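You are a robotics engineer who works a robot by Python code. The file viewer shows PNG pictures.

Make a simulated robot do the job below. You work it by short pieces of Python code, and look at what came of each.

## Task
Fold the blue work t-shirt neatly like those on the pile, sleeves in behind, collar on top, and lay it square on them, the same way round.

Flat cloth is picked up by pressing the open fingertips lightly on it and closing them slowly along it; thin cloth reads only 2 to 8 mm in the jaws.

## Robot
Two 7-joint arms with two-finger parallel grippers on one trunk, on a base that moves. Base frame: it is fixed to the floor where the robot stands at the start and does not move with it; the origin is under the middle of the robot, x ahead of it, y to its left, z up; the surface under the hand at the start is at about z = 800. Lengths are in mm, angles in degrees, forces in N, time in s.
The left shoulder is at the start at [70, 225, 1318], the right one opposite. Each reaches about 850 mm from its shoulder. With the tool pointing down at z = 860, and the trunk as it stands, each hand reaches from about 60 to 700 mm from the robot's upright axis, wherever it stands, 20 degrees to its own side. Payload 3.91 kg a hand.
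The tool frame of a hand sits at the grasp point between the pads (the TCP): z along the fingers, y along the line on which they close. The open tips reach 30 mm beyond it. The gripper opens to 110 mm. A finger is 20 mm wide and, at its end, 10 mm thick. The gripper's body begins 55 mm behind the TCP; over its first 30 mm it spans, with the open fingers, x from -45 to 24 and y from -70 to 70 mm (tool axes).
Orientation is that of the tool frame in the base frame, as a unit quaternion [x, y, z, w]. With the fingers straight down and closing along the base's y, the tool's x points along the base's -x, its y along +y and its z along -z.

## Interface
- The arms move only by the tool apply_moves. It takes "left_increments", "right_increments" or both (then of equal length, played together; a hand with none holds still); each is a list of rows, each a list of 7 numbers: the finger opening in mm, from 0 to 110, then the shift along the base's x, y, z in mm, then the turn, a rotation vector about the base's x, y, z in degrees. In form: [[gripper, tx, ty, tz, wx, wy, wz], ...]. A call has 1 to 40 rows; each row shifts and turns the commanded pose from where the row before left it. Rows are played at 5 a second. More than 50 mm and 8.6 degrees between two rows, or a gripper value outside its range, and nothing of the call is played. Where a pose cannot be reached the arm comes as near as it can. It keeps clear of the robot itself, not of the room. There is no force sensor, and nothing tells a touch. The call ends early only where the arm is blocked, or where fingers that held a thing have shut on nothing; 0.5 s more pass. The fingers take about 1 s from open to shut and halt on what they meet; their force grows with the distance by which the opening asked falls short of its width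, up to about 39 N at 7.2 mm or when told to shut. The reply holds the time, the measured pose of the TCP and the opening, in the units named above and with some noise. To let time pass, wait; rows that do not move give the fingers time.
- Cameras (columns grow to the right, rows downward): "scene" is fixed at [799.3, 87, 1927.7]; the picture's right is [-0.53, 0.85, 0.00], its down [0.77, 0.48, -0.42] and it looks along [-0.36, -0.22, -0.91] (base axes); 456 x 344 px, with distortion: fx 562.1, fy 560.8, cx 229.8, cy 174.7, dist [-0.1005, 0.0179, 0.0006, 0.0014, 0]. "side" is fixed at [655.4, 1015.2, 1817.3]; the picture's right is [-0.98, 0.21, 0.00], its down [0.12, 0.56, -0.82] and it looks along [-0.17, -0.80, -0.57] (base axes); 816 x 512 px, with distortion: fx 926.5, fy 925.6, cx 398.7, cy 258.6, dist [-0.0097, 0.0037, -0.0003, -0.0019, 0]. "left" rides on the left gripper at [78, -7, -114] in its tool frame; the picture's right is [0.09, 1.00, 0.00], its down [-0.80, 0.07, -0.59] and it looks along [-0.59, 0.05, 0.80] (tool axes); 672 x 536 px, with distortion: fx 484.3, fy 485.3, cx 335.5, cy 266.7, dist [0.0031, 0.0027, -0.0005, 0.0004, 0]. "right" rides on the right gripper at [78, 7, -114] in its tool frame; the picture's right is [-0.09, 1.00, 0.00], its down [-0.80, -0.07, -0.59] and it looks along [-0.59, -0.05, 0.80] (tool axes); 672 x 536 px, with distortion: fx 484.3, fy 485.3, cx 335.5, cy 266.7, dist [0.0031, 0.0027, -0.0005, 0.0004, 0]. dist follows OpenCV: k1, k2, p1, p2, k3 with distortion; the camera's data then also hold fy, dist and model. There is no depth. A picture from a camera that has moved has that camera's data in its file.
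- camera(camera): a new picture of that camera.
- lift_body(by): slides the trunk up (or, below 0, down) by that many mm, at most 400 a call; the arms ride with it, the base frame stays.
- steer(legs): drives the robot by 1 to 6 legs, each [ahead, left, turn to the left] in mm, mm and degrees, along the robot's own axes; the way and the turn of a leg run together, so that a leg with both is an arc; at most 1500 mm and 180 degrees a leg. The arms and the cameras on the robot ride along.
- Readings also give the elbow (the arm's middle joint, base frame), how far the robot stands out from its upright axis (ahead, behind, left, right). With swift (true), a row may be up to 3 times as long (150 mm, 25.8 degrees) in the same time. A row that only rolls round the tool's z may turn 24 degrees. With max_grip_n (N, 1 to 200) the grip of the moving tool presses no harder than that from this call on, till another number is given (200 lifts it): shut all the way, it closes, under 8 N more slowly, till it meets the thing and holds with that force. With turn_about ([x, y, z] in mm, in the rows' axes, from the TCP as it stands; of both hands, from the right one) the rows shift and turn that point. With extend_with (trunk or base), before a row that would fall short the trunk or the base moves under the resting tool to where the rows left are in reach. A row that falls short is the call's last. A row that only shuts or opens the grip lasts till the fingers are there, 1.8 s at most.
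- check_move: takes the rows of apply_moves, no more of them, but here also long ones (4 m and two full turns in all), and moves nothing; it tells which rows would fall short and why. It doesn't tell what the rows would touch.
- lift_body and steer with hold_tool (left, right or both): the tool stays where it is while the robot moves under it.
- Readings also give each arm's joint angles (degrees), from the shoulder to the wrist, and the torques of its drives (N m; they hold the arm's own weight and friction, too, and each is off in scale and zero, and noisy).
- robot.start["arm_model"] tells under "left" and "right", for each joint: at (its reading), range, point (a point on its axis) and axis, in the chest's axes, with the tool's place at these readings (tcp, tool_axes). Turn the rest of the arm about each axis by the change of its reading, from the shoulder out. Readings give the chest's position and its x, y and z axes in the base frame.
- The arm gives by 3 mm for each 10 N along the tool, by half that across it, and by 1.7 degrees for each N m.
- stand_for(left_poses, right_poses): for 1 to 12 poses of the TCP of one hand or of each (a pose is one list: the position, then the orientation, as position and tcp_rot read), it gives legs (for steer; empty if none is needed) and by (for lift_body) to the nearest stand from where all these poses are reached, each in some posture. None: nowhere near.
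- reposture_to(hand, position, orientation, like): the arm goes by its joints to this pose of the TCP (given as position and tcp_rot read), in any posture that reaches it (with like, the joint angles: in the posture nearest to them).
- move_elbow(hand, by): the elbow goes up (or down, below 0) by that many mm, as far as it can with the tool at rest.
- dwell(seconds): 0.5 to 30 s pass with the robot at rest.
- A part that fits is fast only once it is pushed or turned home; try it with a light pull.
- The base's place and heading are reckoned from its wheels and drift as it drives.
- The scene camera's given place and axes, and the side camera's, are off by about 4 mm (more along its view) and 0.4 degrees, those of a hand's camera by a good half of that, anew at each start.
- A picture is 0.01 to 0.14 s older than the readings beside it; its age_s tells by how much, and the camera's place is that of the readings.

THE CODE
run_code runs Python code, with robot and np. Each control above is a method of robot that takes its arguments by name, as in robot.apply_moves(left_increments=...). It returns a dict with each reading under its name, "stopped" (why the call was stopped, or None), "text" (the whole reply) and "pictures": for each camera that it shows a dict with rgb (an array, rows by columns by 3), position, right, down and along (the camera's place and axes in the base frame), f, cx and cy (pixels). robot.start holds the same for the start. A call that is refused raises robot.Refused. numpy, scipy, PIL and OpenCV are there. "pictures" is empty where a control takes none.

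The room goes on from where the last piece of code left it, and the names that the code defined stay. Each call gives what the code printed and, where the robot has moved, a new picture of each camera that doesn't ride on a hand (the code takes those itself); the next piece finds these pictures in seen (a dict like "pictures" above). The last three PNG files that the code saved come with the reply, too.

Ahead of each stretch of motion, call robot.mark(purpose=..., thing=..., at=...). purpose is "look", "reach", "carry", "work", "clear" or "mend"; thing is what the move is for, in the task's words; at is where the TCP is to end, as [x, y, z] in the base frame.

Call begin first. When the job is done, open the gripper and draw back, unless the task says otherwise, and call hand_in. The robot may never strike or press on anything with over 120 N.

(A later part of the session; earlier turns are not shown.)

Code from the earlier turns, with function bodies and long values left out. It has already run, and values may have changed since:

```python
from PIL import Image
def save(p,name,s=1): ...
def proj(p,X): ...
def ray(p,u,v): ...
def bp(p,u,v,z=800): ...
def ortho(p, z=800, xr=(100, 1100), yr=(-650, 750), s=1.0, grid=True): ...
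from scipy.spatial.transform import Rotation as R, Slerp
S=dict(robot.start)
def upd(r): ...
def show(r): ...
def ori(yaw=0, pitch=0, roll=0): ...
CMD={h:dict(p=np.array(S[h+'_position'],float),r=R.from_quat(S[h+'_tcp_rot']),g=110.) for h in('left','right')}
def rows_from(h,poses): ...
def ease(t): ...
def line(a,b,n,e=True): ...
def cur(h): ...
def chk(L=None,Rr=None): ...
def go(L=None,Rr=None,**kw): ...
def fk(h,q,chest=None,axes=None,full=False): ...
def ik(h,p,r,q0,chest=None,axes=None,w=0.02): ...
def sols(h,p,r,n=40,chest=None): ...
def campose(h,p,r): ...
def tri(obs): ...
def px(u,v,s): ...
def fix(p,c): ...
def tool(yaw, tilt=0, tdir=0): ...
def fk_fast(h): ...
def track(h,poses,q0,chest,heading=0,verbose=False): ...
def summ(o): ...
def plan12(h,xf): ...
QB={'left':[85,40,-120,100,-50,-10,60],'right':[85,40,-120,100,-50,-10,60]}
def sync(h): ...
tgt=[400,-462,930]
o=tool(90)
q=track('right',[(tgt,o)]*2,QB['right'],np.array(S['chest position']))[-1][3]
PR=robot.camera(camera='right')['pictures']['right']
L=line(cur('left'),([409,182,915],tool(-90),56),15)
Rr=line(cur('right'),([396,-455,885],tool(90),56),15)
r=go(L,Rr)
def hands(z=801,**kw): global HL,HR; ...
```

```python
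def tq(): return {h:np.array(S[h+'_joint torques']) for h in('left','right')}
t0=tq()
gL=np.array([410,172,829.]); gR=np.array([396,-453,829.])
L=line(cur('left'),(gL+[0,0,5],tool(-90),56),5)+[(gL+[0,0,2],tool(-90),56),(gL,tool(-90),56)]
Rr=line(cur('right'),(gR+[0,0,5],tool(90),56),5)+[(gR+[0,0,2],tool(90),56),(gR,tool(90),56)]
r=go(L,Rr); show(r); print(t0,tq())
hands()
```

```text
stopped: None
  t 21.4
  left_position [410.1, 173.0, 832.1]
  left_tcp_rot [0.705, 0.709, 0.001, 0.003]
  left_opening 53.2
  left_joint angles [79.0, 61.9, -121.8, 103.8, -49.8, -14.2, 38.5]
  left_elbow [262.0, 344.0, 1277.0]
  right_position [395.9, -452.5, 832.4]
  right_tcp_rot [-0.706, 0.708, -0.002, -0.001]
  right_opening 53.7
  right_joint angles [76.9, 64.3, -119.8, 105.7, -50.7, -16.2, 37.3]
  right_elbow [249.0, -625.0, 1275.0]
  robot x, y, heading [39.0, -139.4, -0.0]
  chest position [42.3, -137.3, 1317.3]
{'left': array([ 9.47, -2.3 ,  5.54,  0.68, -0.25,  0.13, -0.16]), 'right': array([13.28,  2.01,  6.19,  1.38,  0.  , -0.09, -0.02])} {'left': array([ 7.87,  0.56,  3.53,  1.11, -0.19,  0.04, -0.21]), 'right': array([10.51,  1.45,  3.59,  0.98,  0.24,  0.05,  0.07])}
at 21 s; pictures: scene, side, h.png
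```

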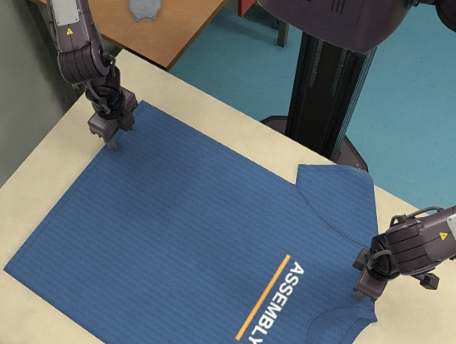

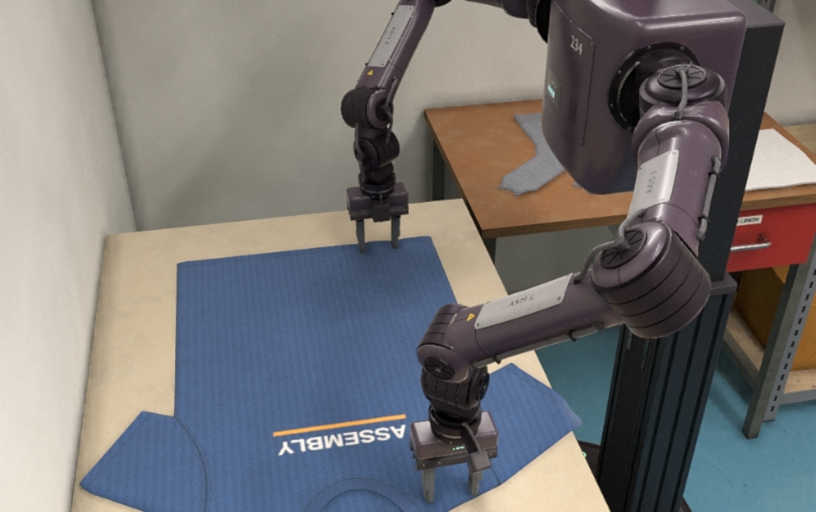

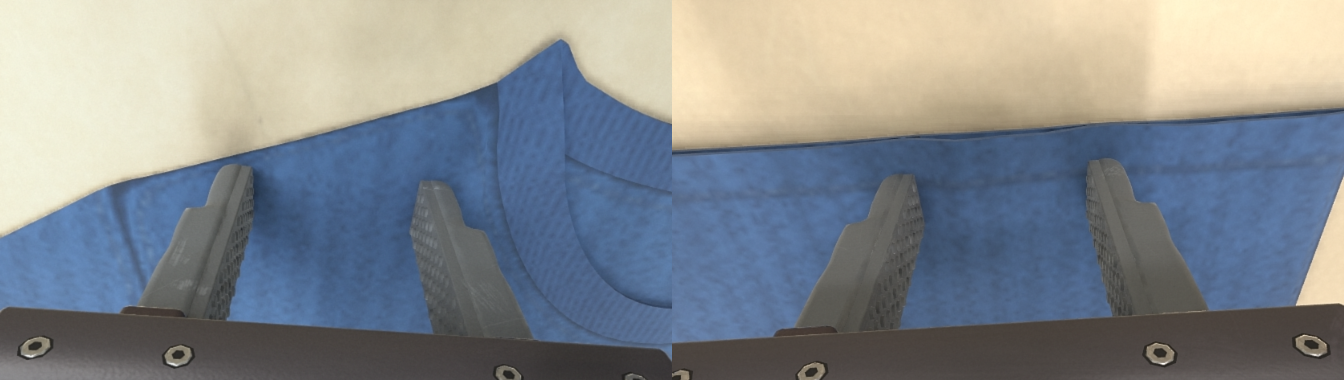

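```python
gs=[48,43,38,33,28,23,18,13,8,0,0,0]
L=[(gL+[0,0,1],tool(-90),g) for g in gs]; Rr=[(gR+[0,0,1],tool(90),g) for g in gs]
r=go(L,Rr); show(r)
hands()
```

```text
stopped: None
  t 35.4
  left_position [410.9, 172.8, 832.3]
  left_tcp_rot [0.705, 0.709, -0.002, 0.001]
  left_opening 7.9
  left_joint angles [78.9, 61.7, -121.5, 103.5, -50.3, -13.9, 38.6]
  left_elbow [263.0, 343.0, 1277.0]
  right_position [396.6, -452.3, 832.7]
  right_tcp_rot [0.709, -0.705, 0.002, -0.002]
  right_opening 4.0
  right_joint angles [76.8, 64.6, -119.7, 105.9, -50.4, -16.1, 36.6]
  right_elbow [248.0, -626.0, 1275.0]
  robot x, y, heading [39.0, -139.4, -0.0]
  chest position [42.9, -137.2, 1317.1]
at 35 s; pictures: scene, side, h.png
```

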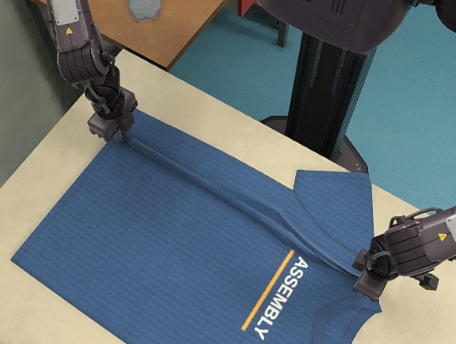

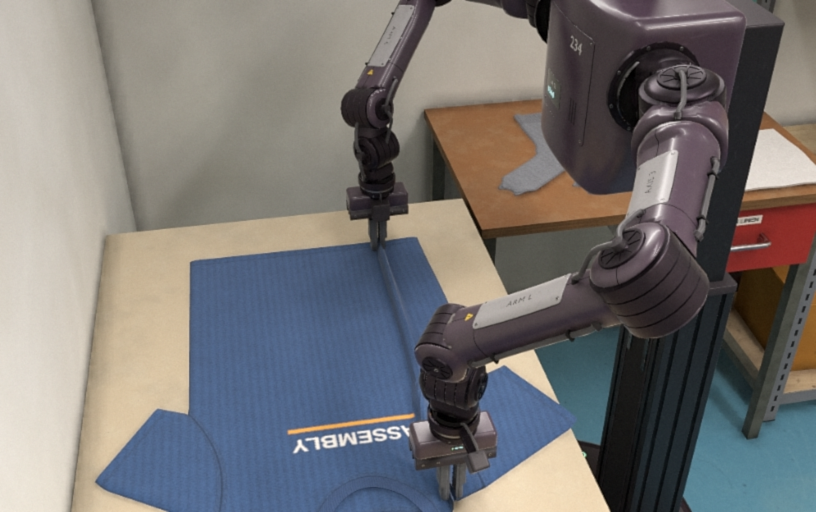

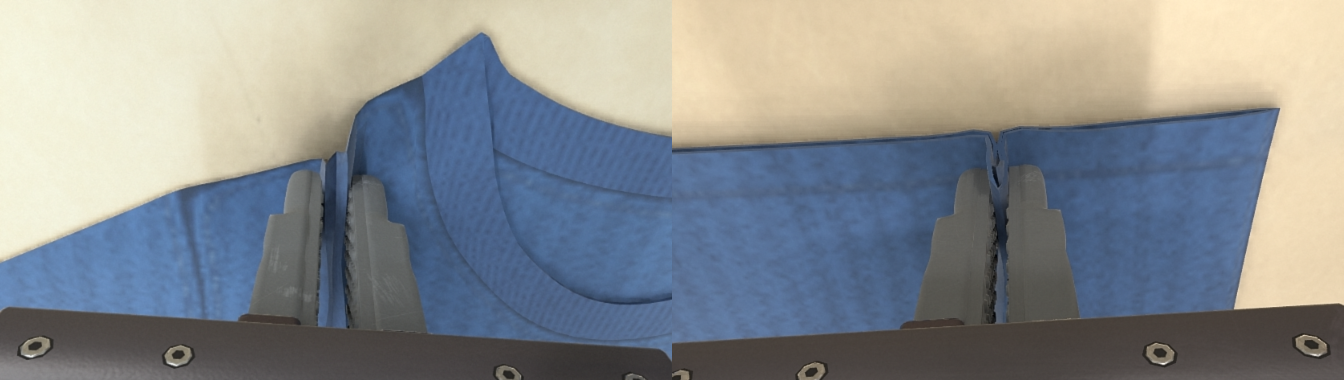

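```python
def zoom(name='z.png',box=(250,80,430,260),s=4):
    ims=[np.array(Image.fromarray(p['rgb']).crop(box).resize(((box[2]-box[0])*s,(box[3]-box[1])*s),Image.BICUBIC)) for p in(HL,HR)]
    a=np.hstack(ims).astype(float); Image.fromarray((255*(a/255)**0.8).astype(np.uint8)).save(name)
zoom()
def spline(keys,n,e=True):
    # keys: list of (pos,rot,grip); smooth path through them, n rows
    from scipy.interpolate import PchipInterpolator
    Pp=np.array([k[0] for k in keys],float); d=np.r_[0,np.cumsum(np.linalg.norm(np.diff(Pp,axis=0),axis=1)+1e-3)]; d/=d[-1]
    return spline_at(keys,d,n,e)
def spline_at(keys,d,n,e=True):
    from scipy.interpolate import PchipInterpolator
    f=PchipInterpolator(d,np.array([k[0] for k in keys],float)); sl=Slerp(d,R.concatenate([k[1] for k in keys])); out=[]
    for i in range(1,n+1):
        t=min(1,ease(i/n) if e else i/n); out.append((f(t),sl(t),float(np.interp(t,d,[k[2] for k in keys]))))
    return out
# lift: common x,z path; the line is squared to the table on the way
def both(keys,n,yL,yR,dxs,d=None,e=True):
    KL=[cur('left')]+[([x+dx/2,yL,z],tool(-90,t),g) for (x,z,t,g),dx in zip(keys,dxs)]
    KR=[cur('right')]+[([x-dx/2,yR,z],tool(90,t),g) for (x,z,t,g),dx in zip(keys,dxs)]
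    if d is None:
        Pp=np.array([k[0] for k in KL],float); d=np.r_[0,np.cumsum(np.linalg.norm(np.diff(Pp,axis=0),axis=1)+1e-3)]; d/=d[-1]
    return spline_at(KL,d,n,e),spline_at(KR,d,n,e)
L,Rr=both([(425,880,3,0),(520,1000,15,0),(600,1095,25,0)],15,173,-454,[12,5,0])
print(chk(L,Rr))
```

```text
every row is in reach
at 35 s; pictures: scene, side, z.png
```

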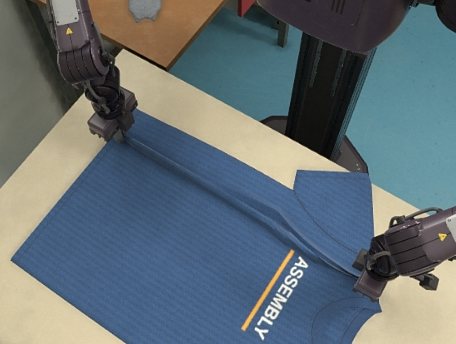

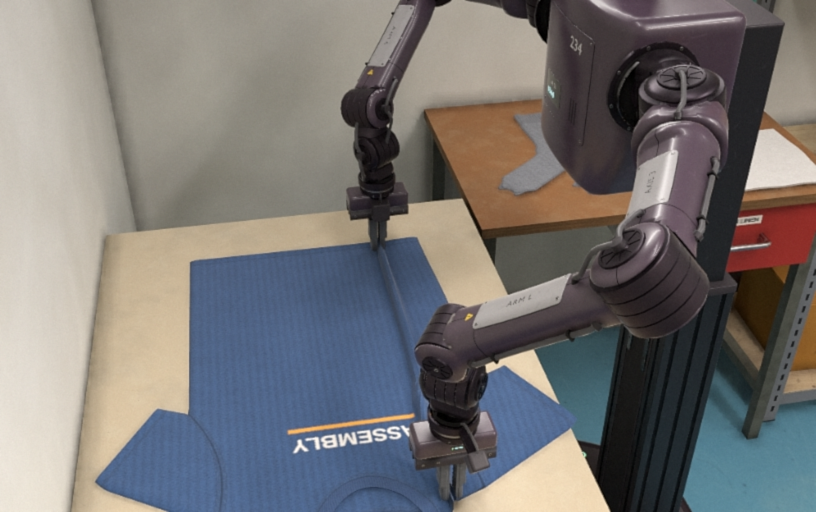

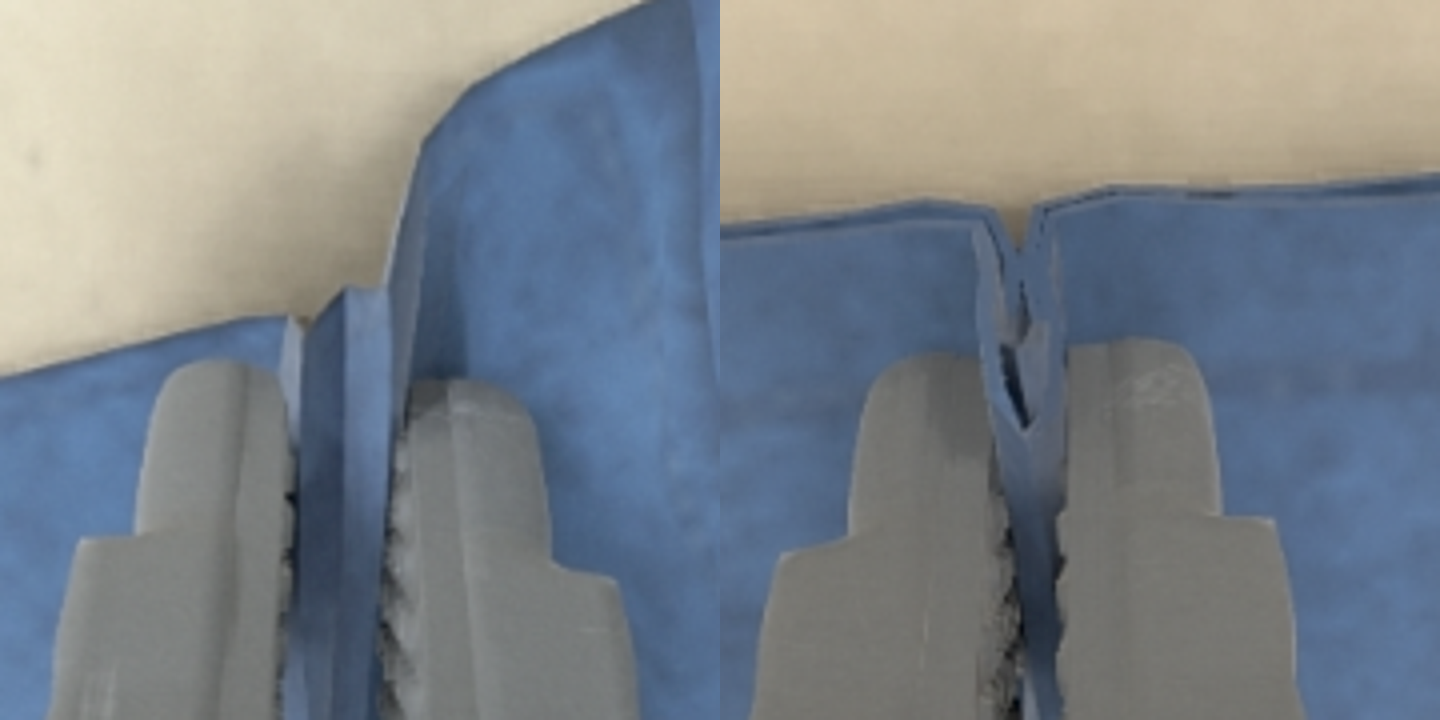

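```python
robot.mark(purpose='work',thing='blue t-shirt: fold the near side and sleeve in behind',at=[600,173,1095])
r=go(L,Rr); show(r)
hands()
save(robot.camera(camera='side')['pictures']['side'],'sd.png',1.8)
save(robot.camera(camera='scene')['pictures']['scene'],'sc.png',2.5)
```

```text
stopped: None
  t 39.0
  left_position [600.7, 173.6, 1094.7]
  left_tcp_rot [0.691, 0.69, 0.153, 0.153]
  left_opening 4.8
  left_joint angles [106.2, 63.5, -106.3, 103.7, -67.0, -9.5, 38.8]
  left_elbow [257.0, 347.0, 1354.0]
  right_position [600.4, -453.7, 1095.0]
  right_tcp_rot [-0.69, 0.69, -0.153, 0.154]
  right_opening 4.0
  right_joint angles [103.5, 64.3, -102.9, 103.2, -68.0, -10.1, 37.5]
  right_elbow [254.0, -625.0, 1347.0]
  robot x, y, heading [39.0, -139.4, -0.0]
  chest position [45.3, -137.5, 1317.0]
at 40 s; pictures: scene, side, h.png, sd.png, sc.png
```

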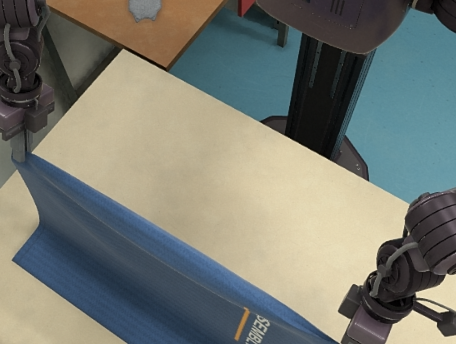

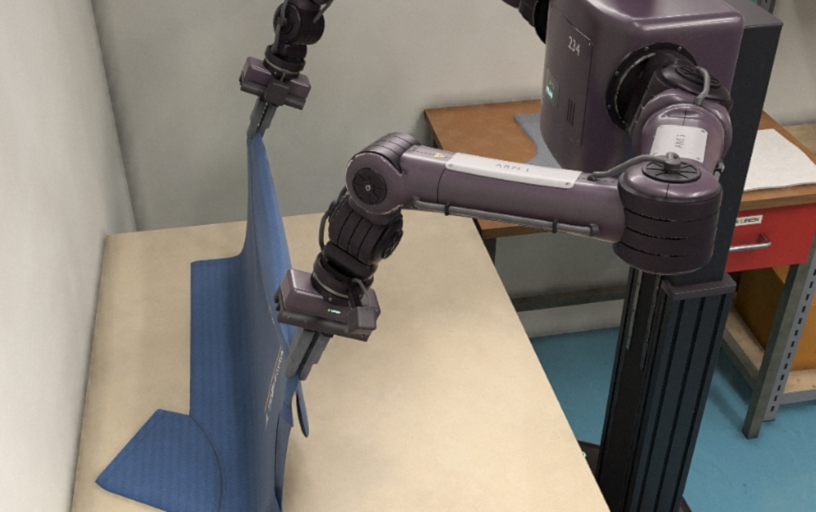

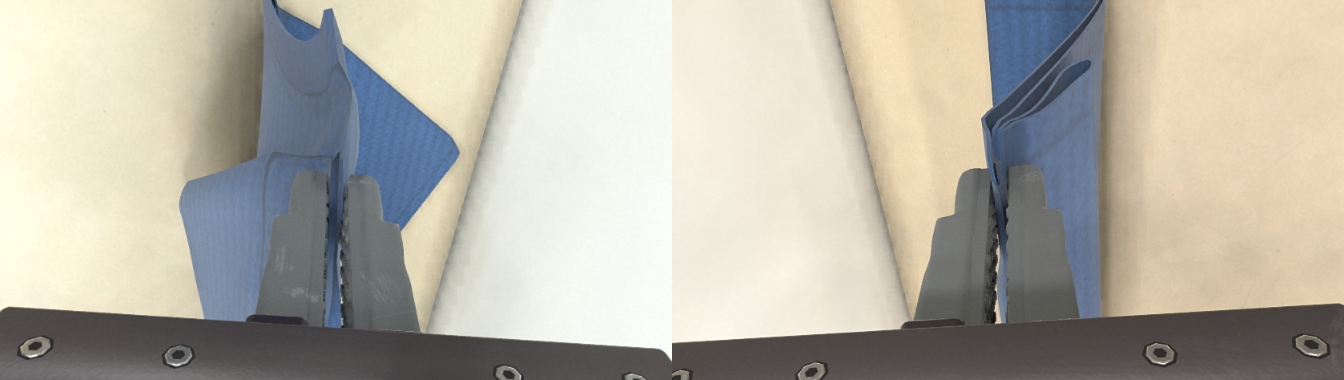

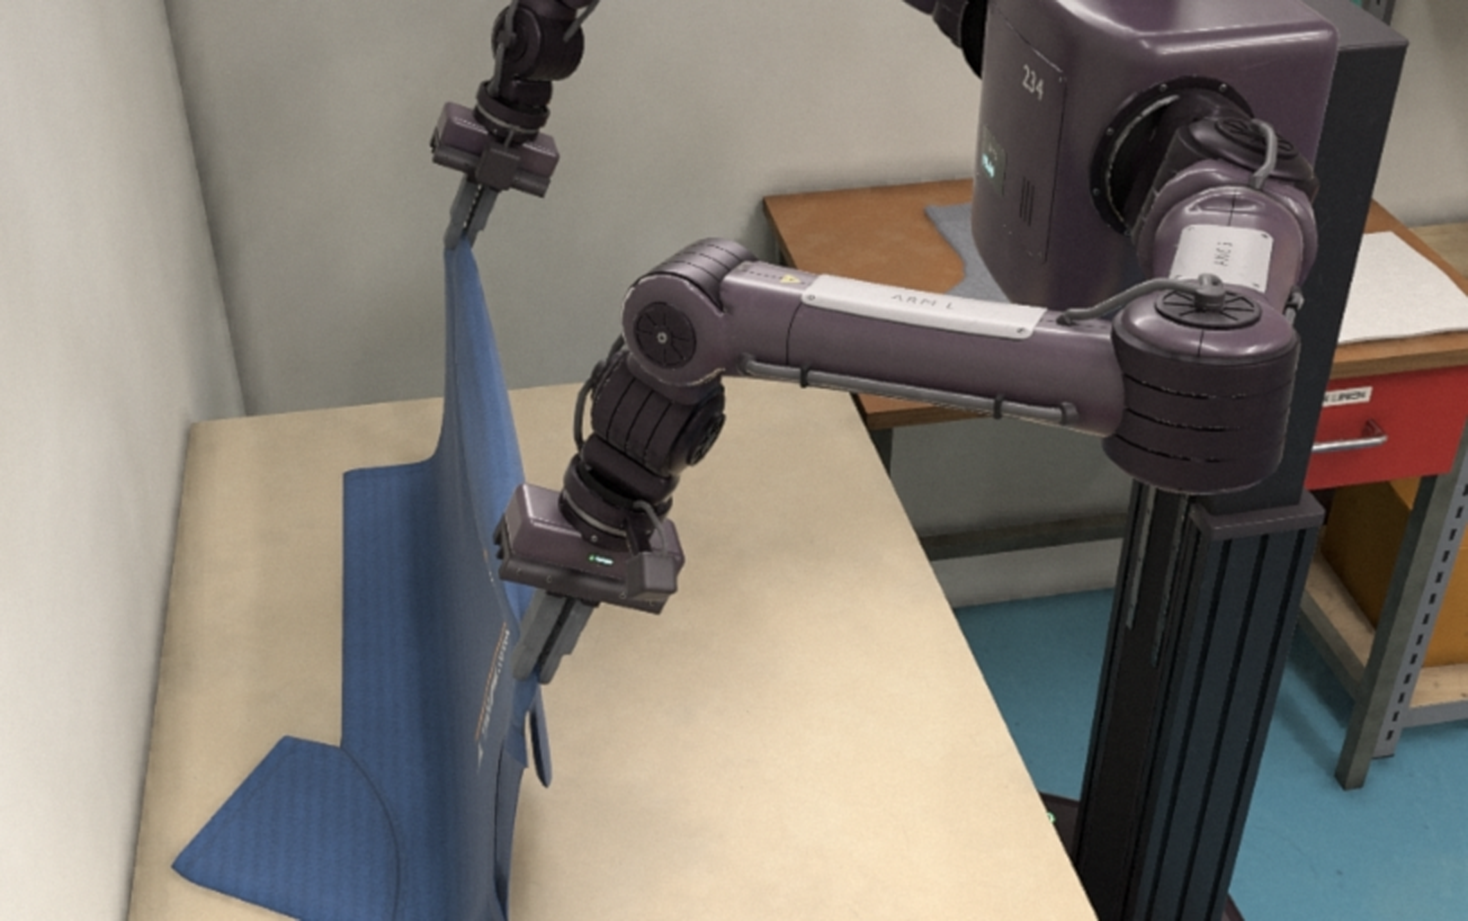

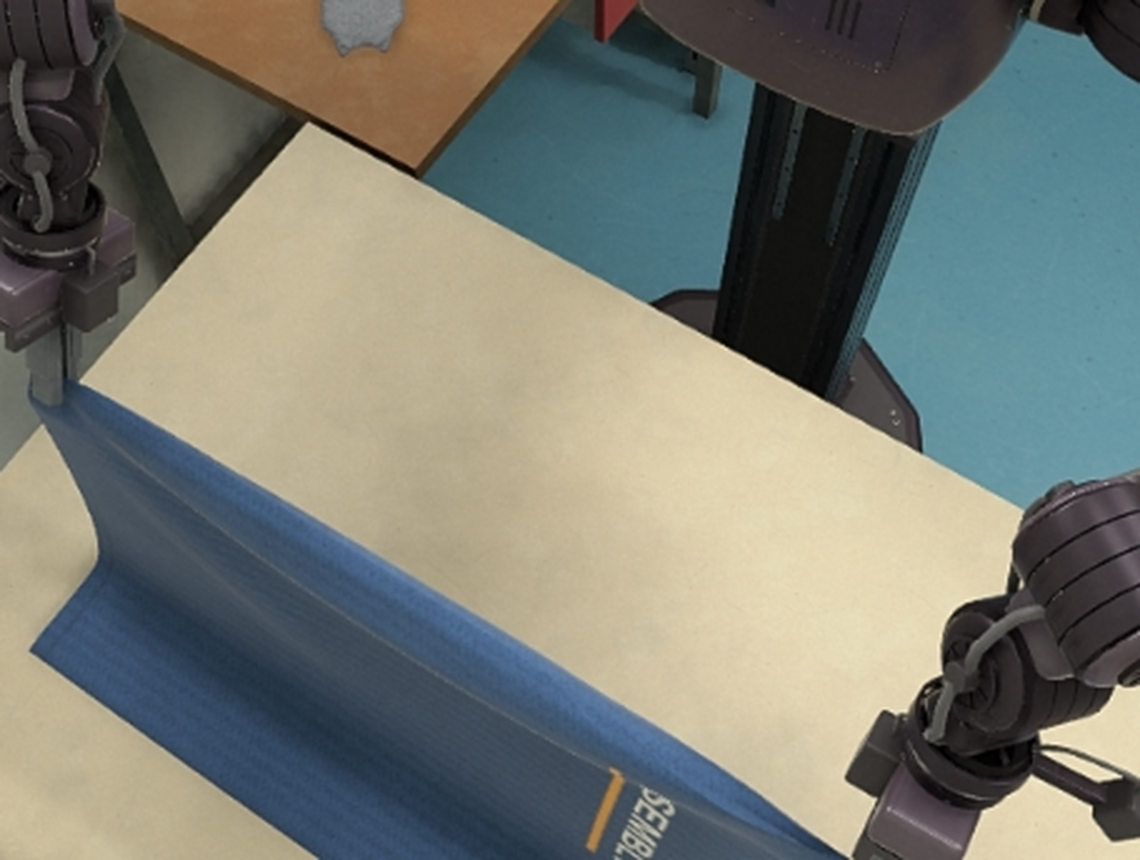

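```python
L,Rr=both([(560,1047,25,0),(440,935,28,0),(350,862,30,0),(305,844,30,0)],22,173,-454,[0,0,0,0])
print(chk(L,Rr))
robot.mark(purpose='work',thing='blue t-shirt: fold the near side and sleeve in behind',at=[305,173,844])
r=go(L,Rr); show(r)
hands()
def fixed(z=803,xr=(180,900),yr=(-560,300),s=1.3):
    global SC,SD
    SC=fix(robot.camera(camera='scene')['pictures']['scene'],'scene'); SD=fix(robot.camera(camera='side')['pictures']['side'],'side')
    Image.fromarray(ortho(SC,z,xr,yr,s)).save('osc.png'); Image.fromarray(ortho(SD,z,xr,yr,s)).save('osd.png')
fixed()
```

```text
every row is in reach
stopped: None
  t 44.8
  left_position [305.5, 173.8, 844.1]
  left_tcp_rot [0.682, 0.684, 0.182, 0.184]
  left_opening 4.8
  left_joint angles [47.7, 86.1, -125.9, 126.5, 23.5, -38.0, -12.3]
  left_elbow [130.0, 386.0, 1284.0]
  right_position [305.5, -454.3, 844.0]
  right_tcp_rot [-0.683, 0.684, -0.181, 0.182]
  right_opening 4.0
  right_joint angles [55.8, 86.7, -133.5, 126.3, 22.1, -37.1, -11.3]
  right_elbow [128.0, -661.0, 1288.0]
  robot x, y, heading [39.0, -139.4, -0.0]
  chest position [42.0, -137.3, 1316.8]
at 45 s; pictures: scene, side, h.png, osc.png, osd.png
```

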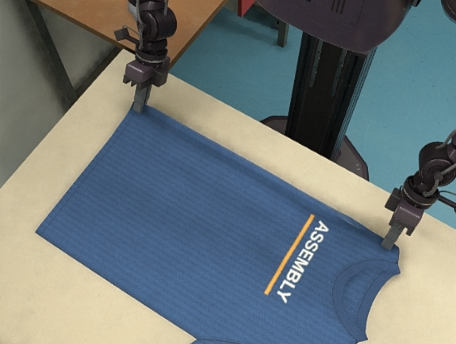

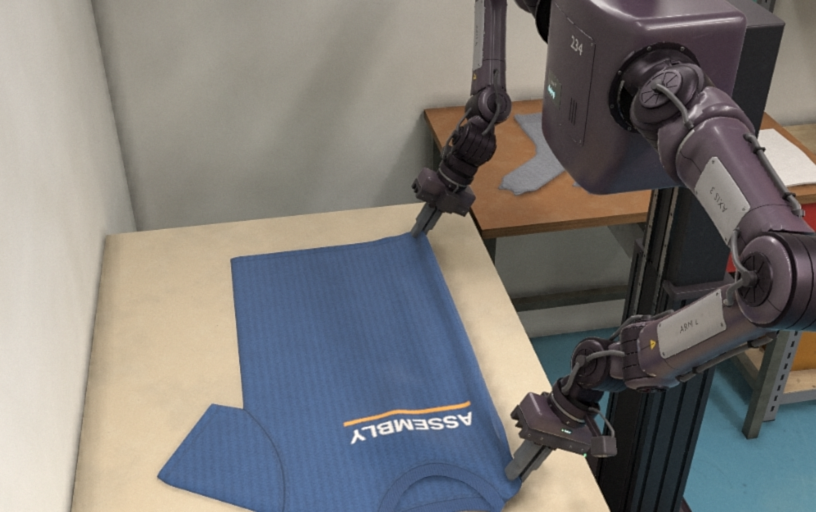

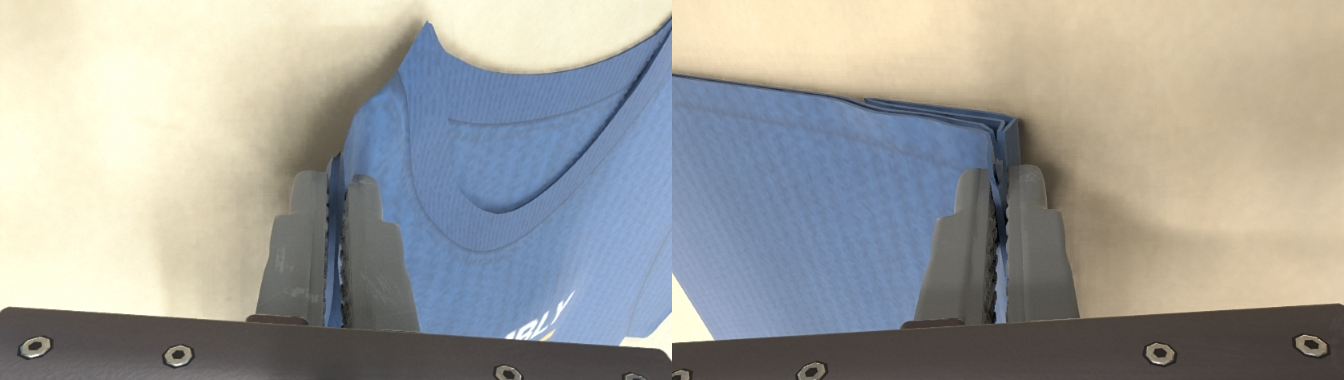

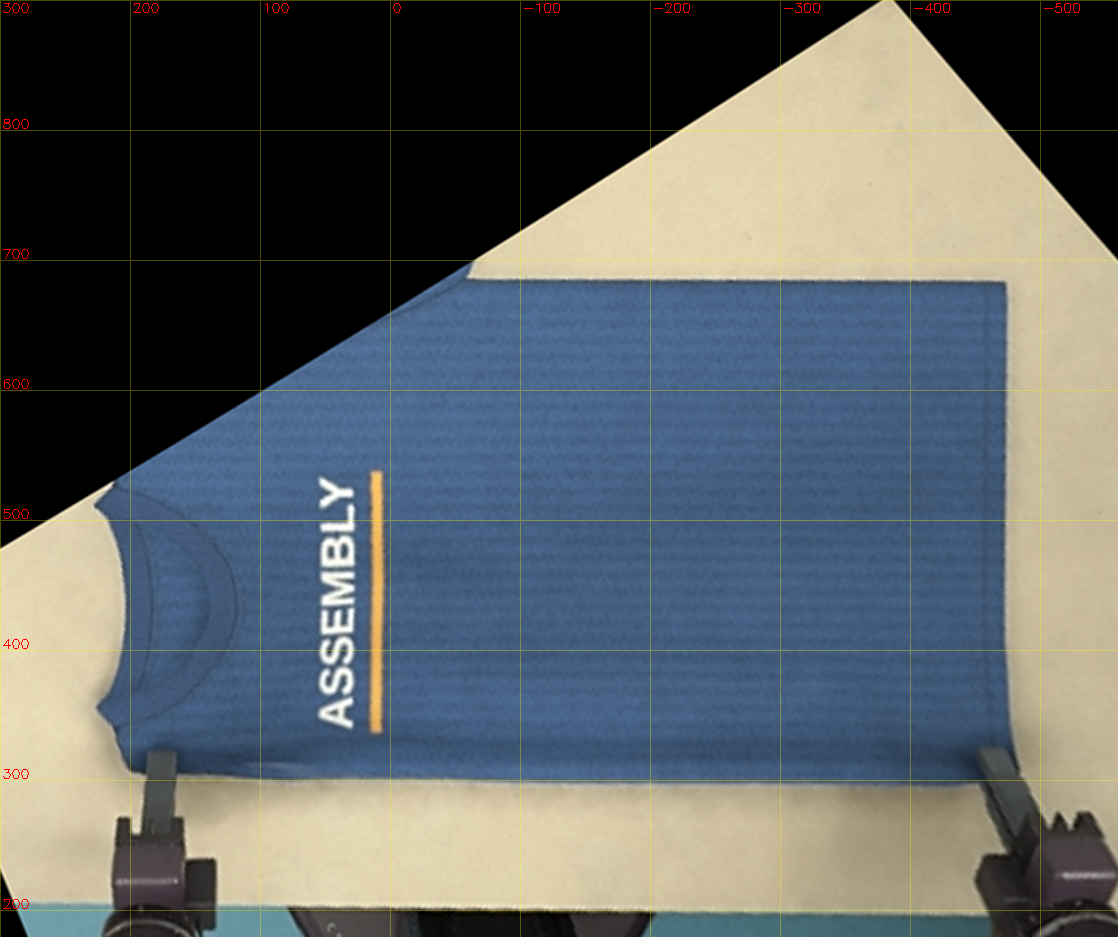

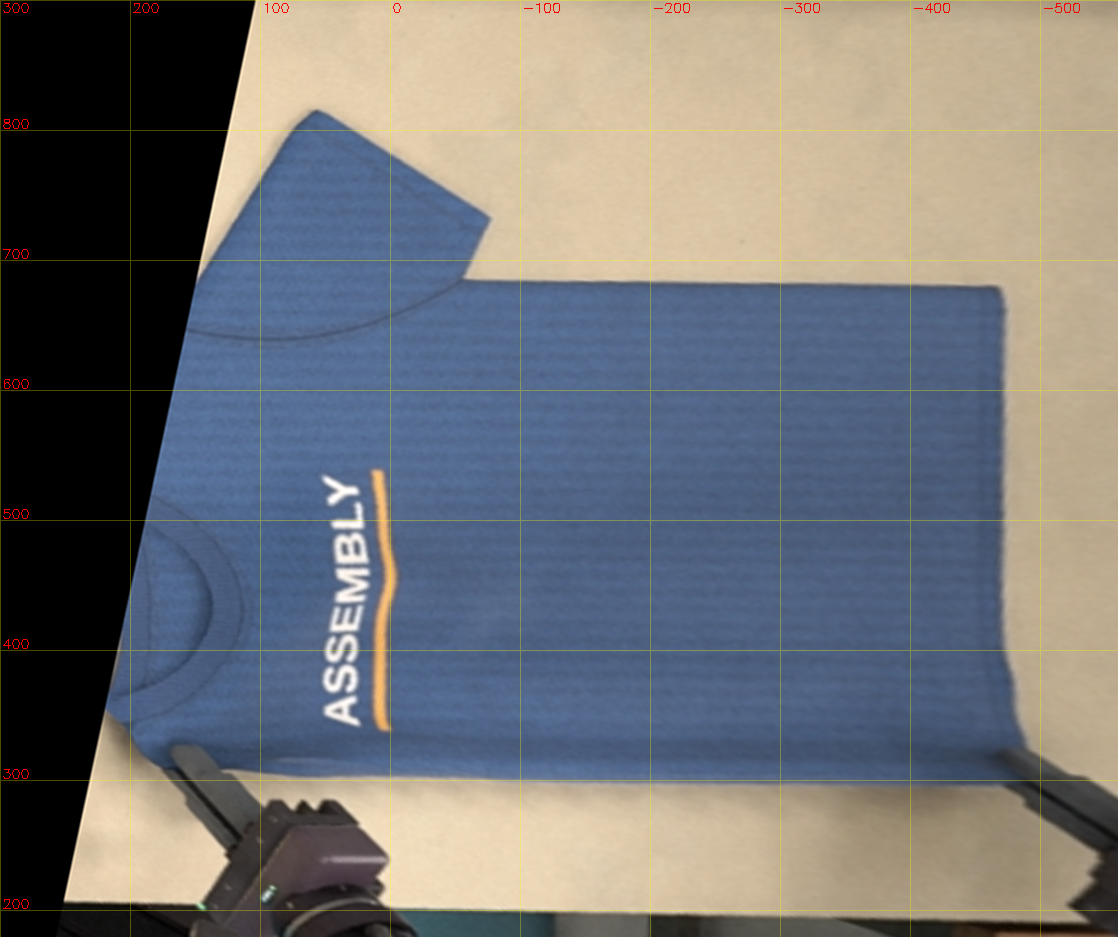

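```python
robot.mark(purpose='clear',thing='blue t-shirt, near fold',at=[290,173,890])
L0=[([305,173,846],tool(-90,30),34)]; R0=[([305,-454,846],tool(90,30),34)]
r=go(L0,R0)
L,Rr=both([(292,875,28,38),(330,905,20,44),(480,905,6,50),(573,885,0,50)],14,173,-454,[0,0,0,0])
print(chk(L,Rr))
robot.mark(purpose='reach',thing='blue t-shirt, far fold line at shoulder and hem',at=[573,172,831])
r=go(L,Rr); show(r)
hands(); fixed()
```

```text
every row is in reach
stopped: None
  t 49.8
  left_position [573.9, 173.7, 884.6]
  left_tcp_rot [0.706, 0.708, 0.001, 0.001]
  left_opening 49.9
  left_joint angles [73.5, 45.4, -95.7, 71.5, -69.3, -5.7, 25.9]
  left_elbow [325.0, 287.0, 1252.0]
  right_position [574.2, -454.2, 884.7]
  right_tcp_rot [-0.706, 0.708, 0.0, 0.0]
  right_opening 48.8
  right_joint angles [74.4, 45.4, -97.2, 70.9, -68.8, -4.6, 25.5]
  right_elbow [325.0, -562.0, 1255.0]
  robot x, y, heading [39.0, -139.4, -0.0]
  chest position [46.4, -137.3, 1317.9]
at 50 s; pictures: scene, side, h.png, osc.png, osd.png
```

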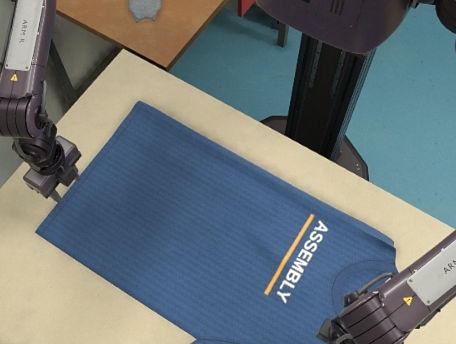

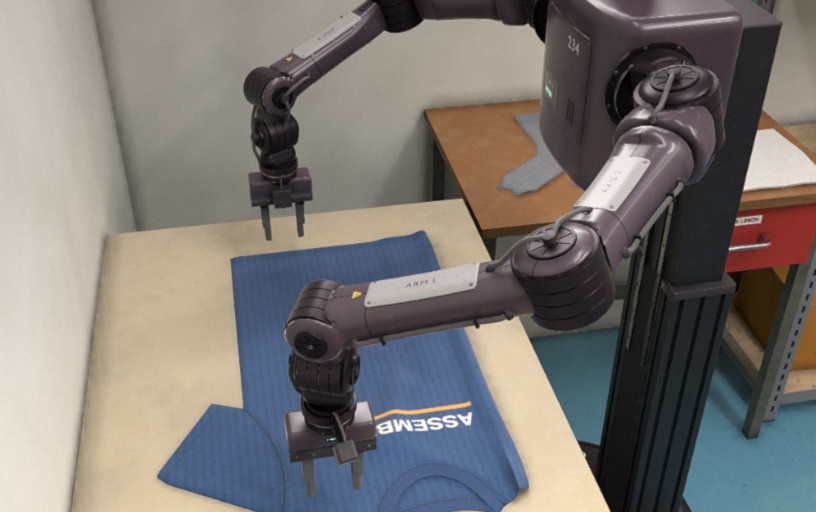

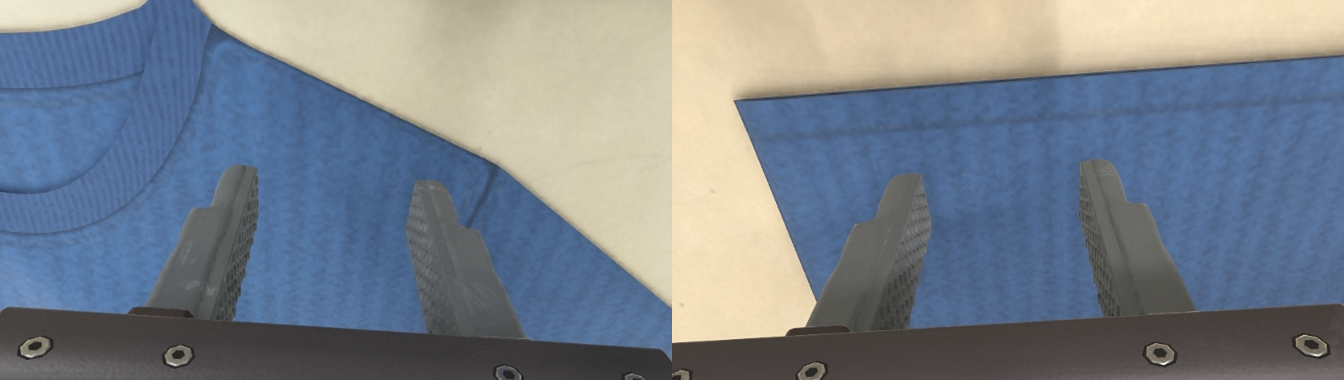

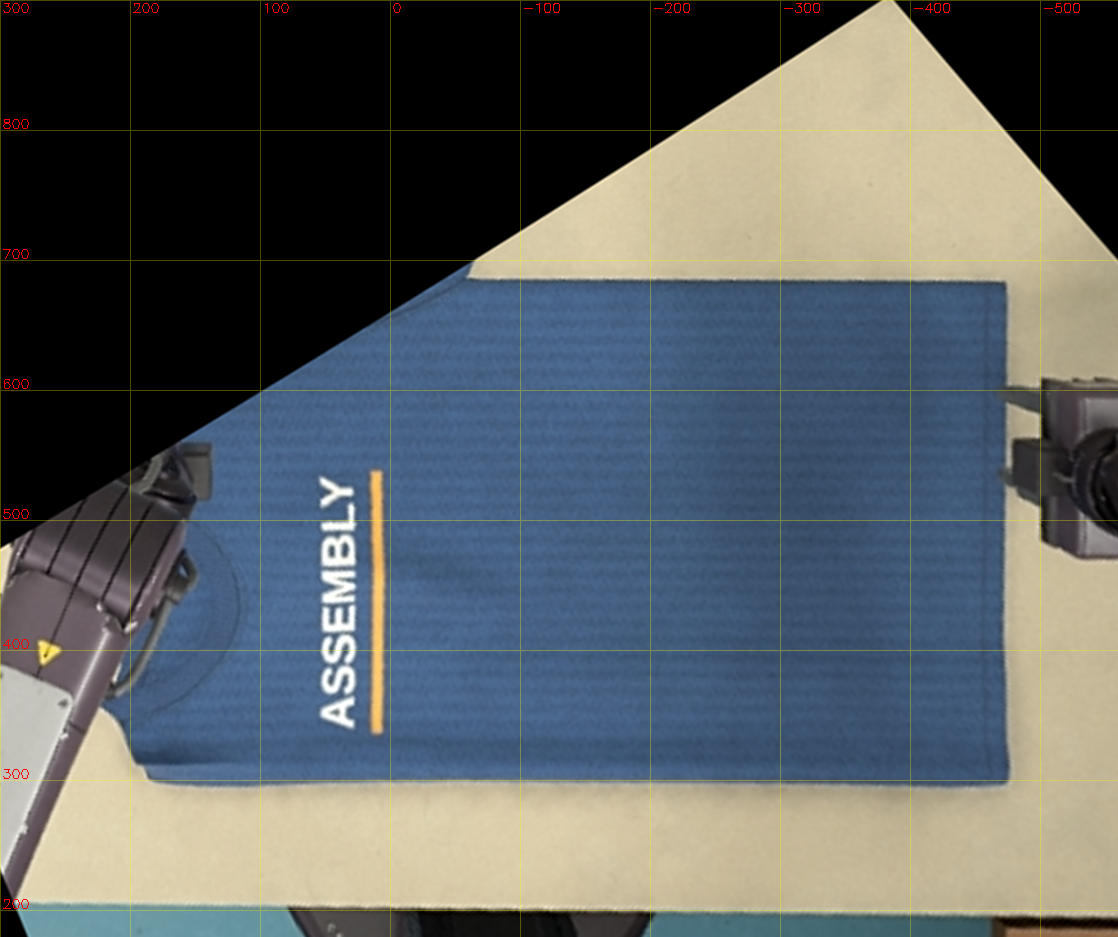

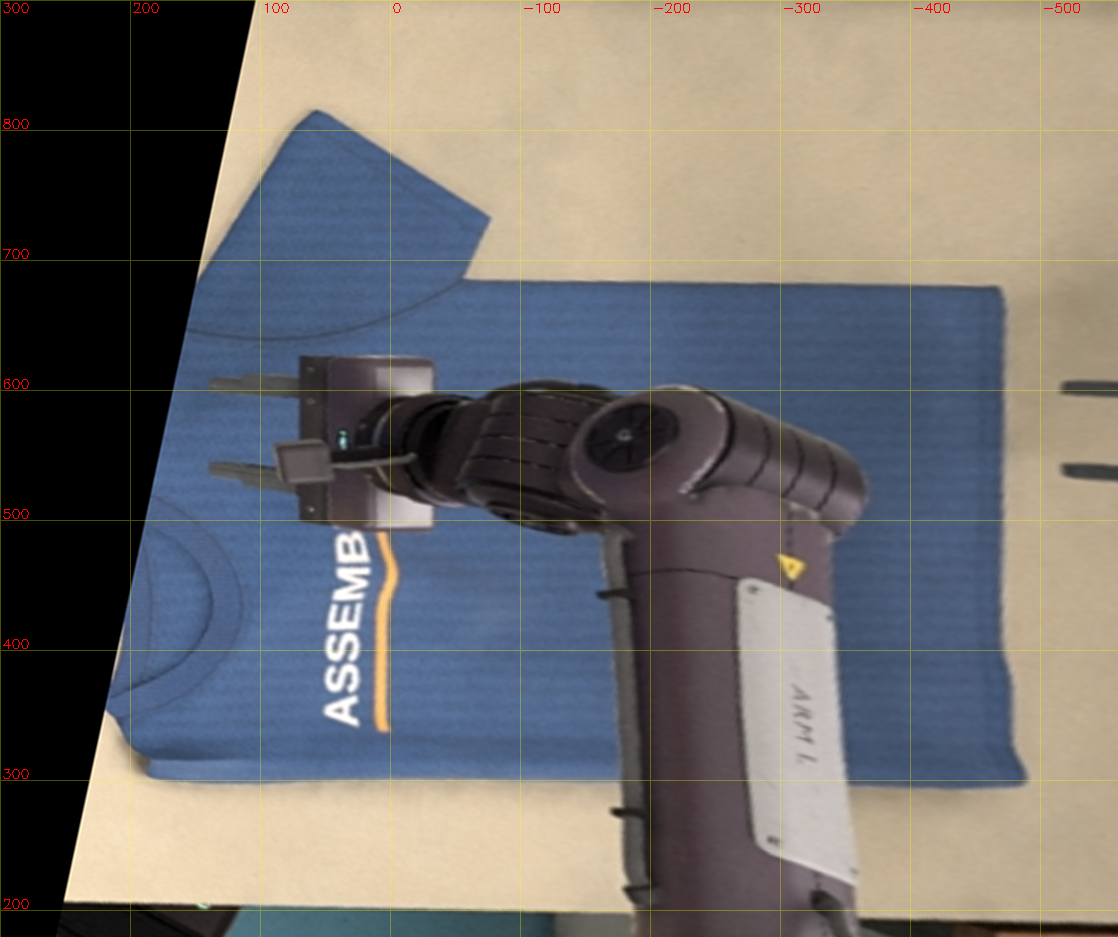

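```python
a=ortho(HL,z=802,xr=(430,720),yr=(50,260),s=2.5); b=ortho(HR,z=802,xr=(430,720),yr=(-530,-320),s=2.5)
Image.fromarray(np.hstack([a,b])).save('o.png')
im=Image.fromarray(SD['rgb']).crop((330,340,560,512)).resize((1150,860),Image.BICUBIC); im.save('z.png')
```

```text
at 50 s; pictures: o.png, z.png
```

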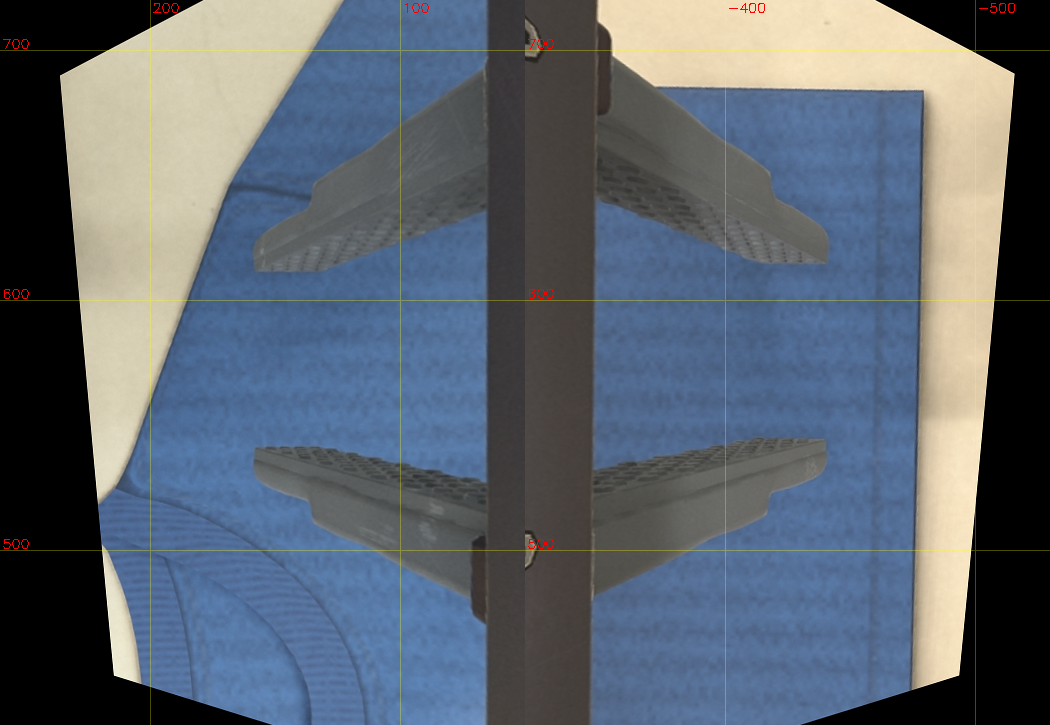

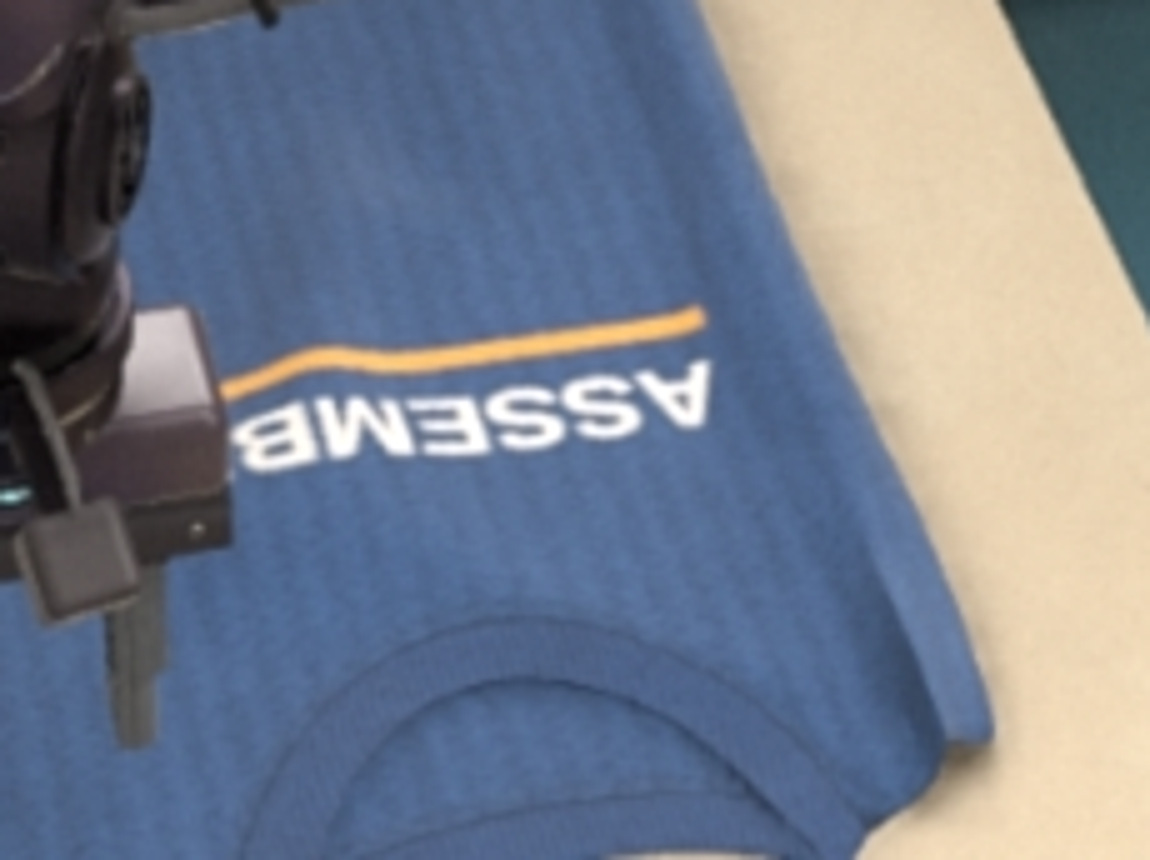

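```python
gL=np.array([571,169,830.]); gR=np.array([573.5,-455,830.])
def pinch(h,g0,o,w,sh,n0=6,n=12,lag=1):
    out=line(cur(h),(g0+[0,0,4],o,w),n0)+[(g0+[0,0,1],o,w),(g0,o,w),(g0,o,w)]
    sh=np.array(sh,float)
    for i in range(1,n+1):
        out.append((g0+sh*min(1,i/(n-1)),o,w*(1-i/n)))
    return out+[(g0+sh,o,0)]*2
L=pinch('left',gL,tool(-90),50,[-22,0,0]); Rr=pinch('right',gR,tool(90),50,[-22,0,0])
print(chk(L,Rr))
r=go(L,Rr); show(r)
hands(); zoom()
```

```text
every row is in reach
stopped: None
  t 59.6
  left_position [551.1, 169.3, 832.4]
  left_tcp_rot [0.706, 0.708, 0.001, 0.004]
  left_opening 4.4
  left_joint angles [68.7, 44.9, -98.8, 71.4, -61.9, -6.8, 26.1]
  left_elbow [320.0, 285.0, 1232.0]
  right_position [554.3, -454.8, 832.6]
  right_tcp_rot [-0.706, 0.708, 0.0, 0.0]
  right_opening 3.7
  right_joint angles [68.3, 44.7, -97.9, 69.0, -62.7, -6.2, 24.0]
  right_elbow [319.0, -560.0, 1230.0]
  robot x, y, heading [39.0, -139.4, -0.0]
  chest position [44.5, -137.1, 1316.7]
at 60 s; pictures: scene, side, h.png, z.png
```

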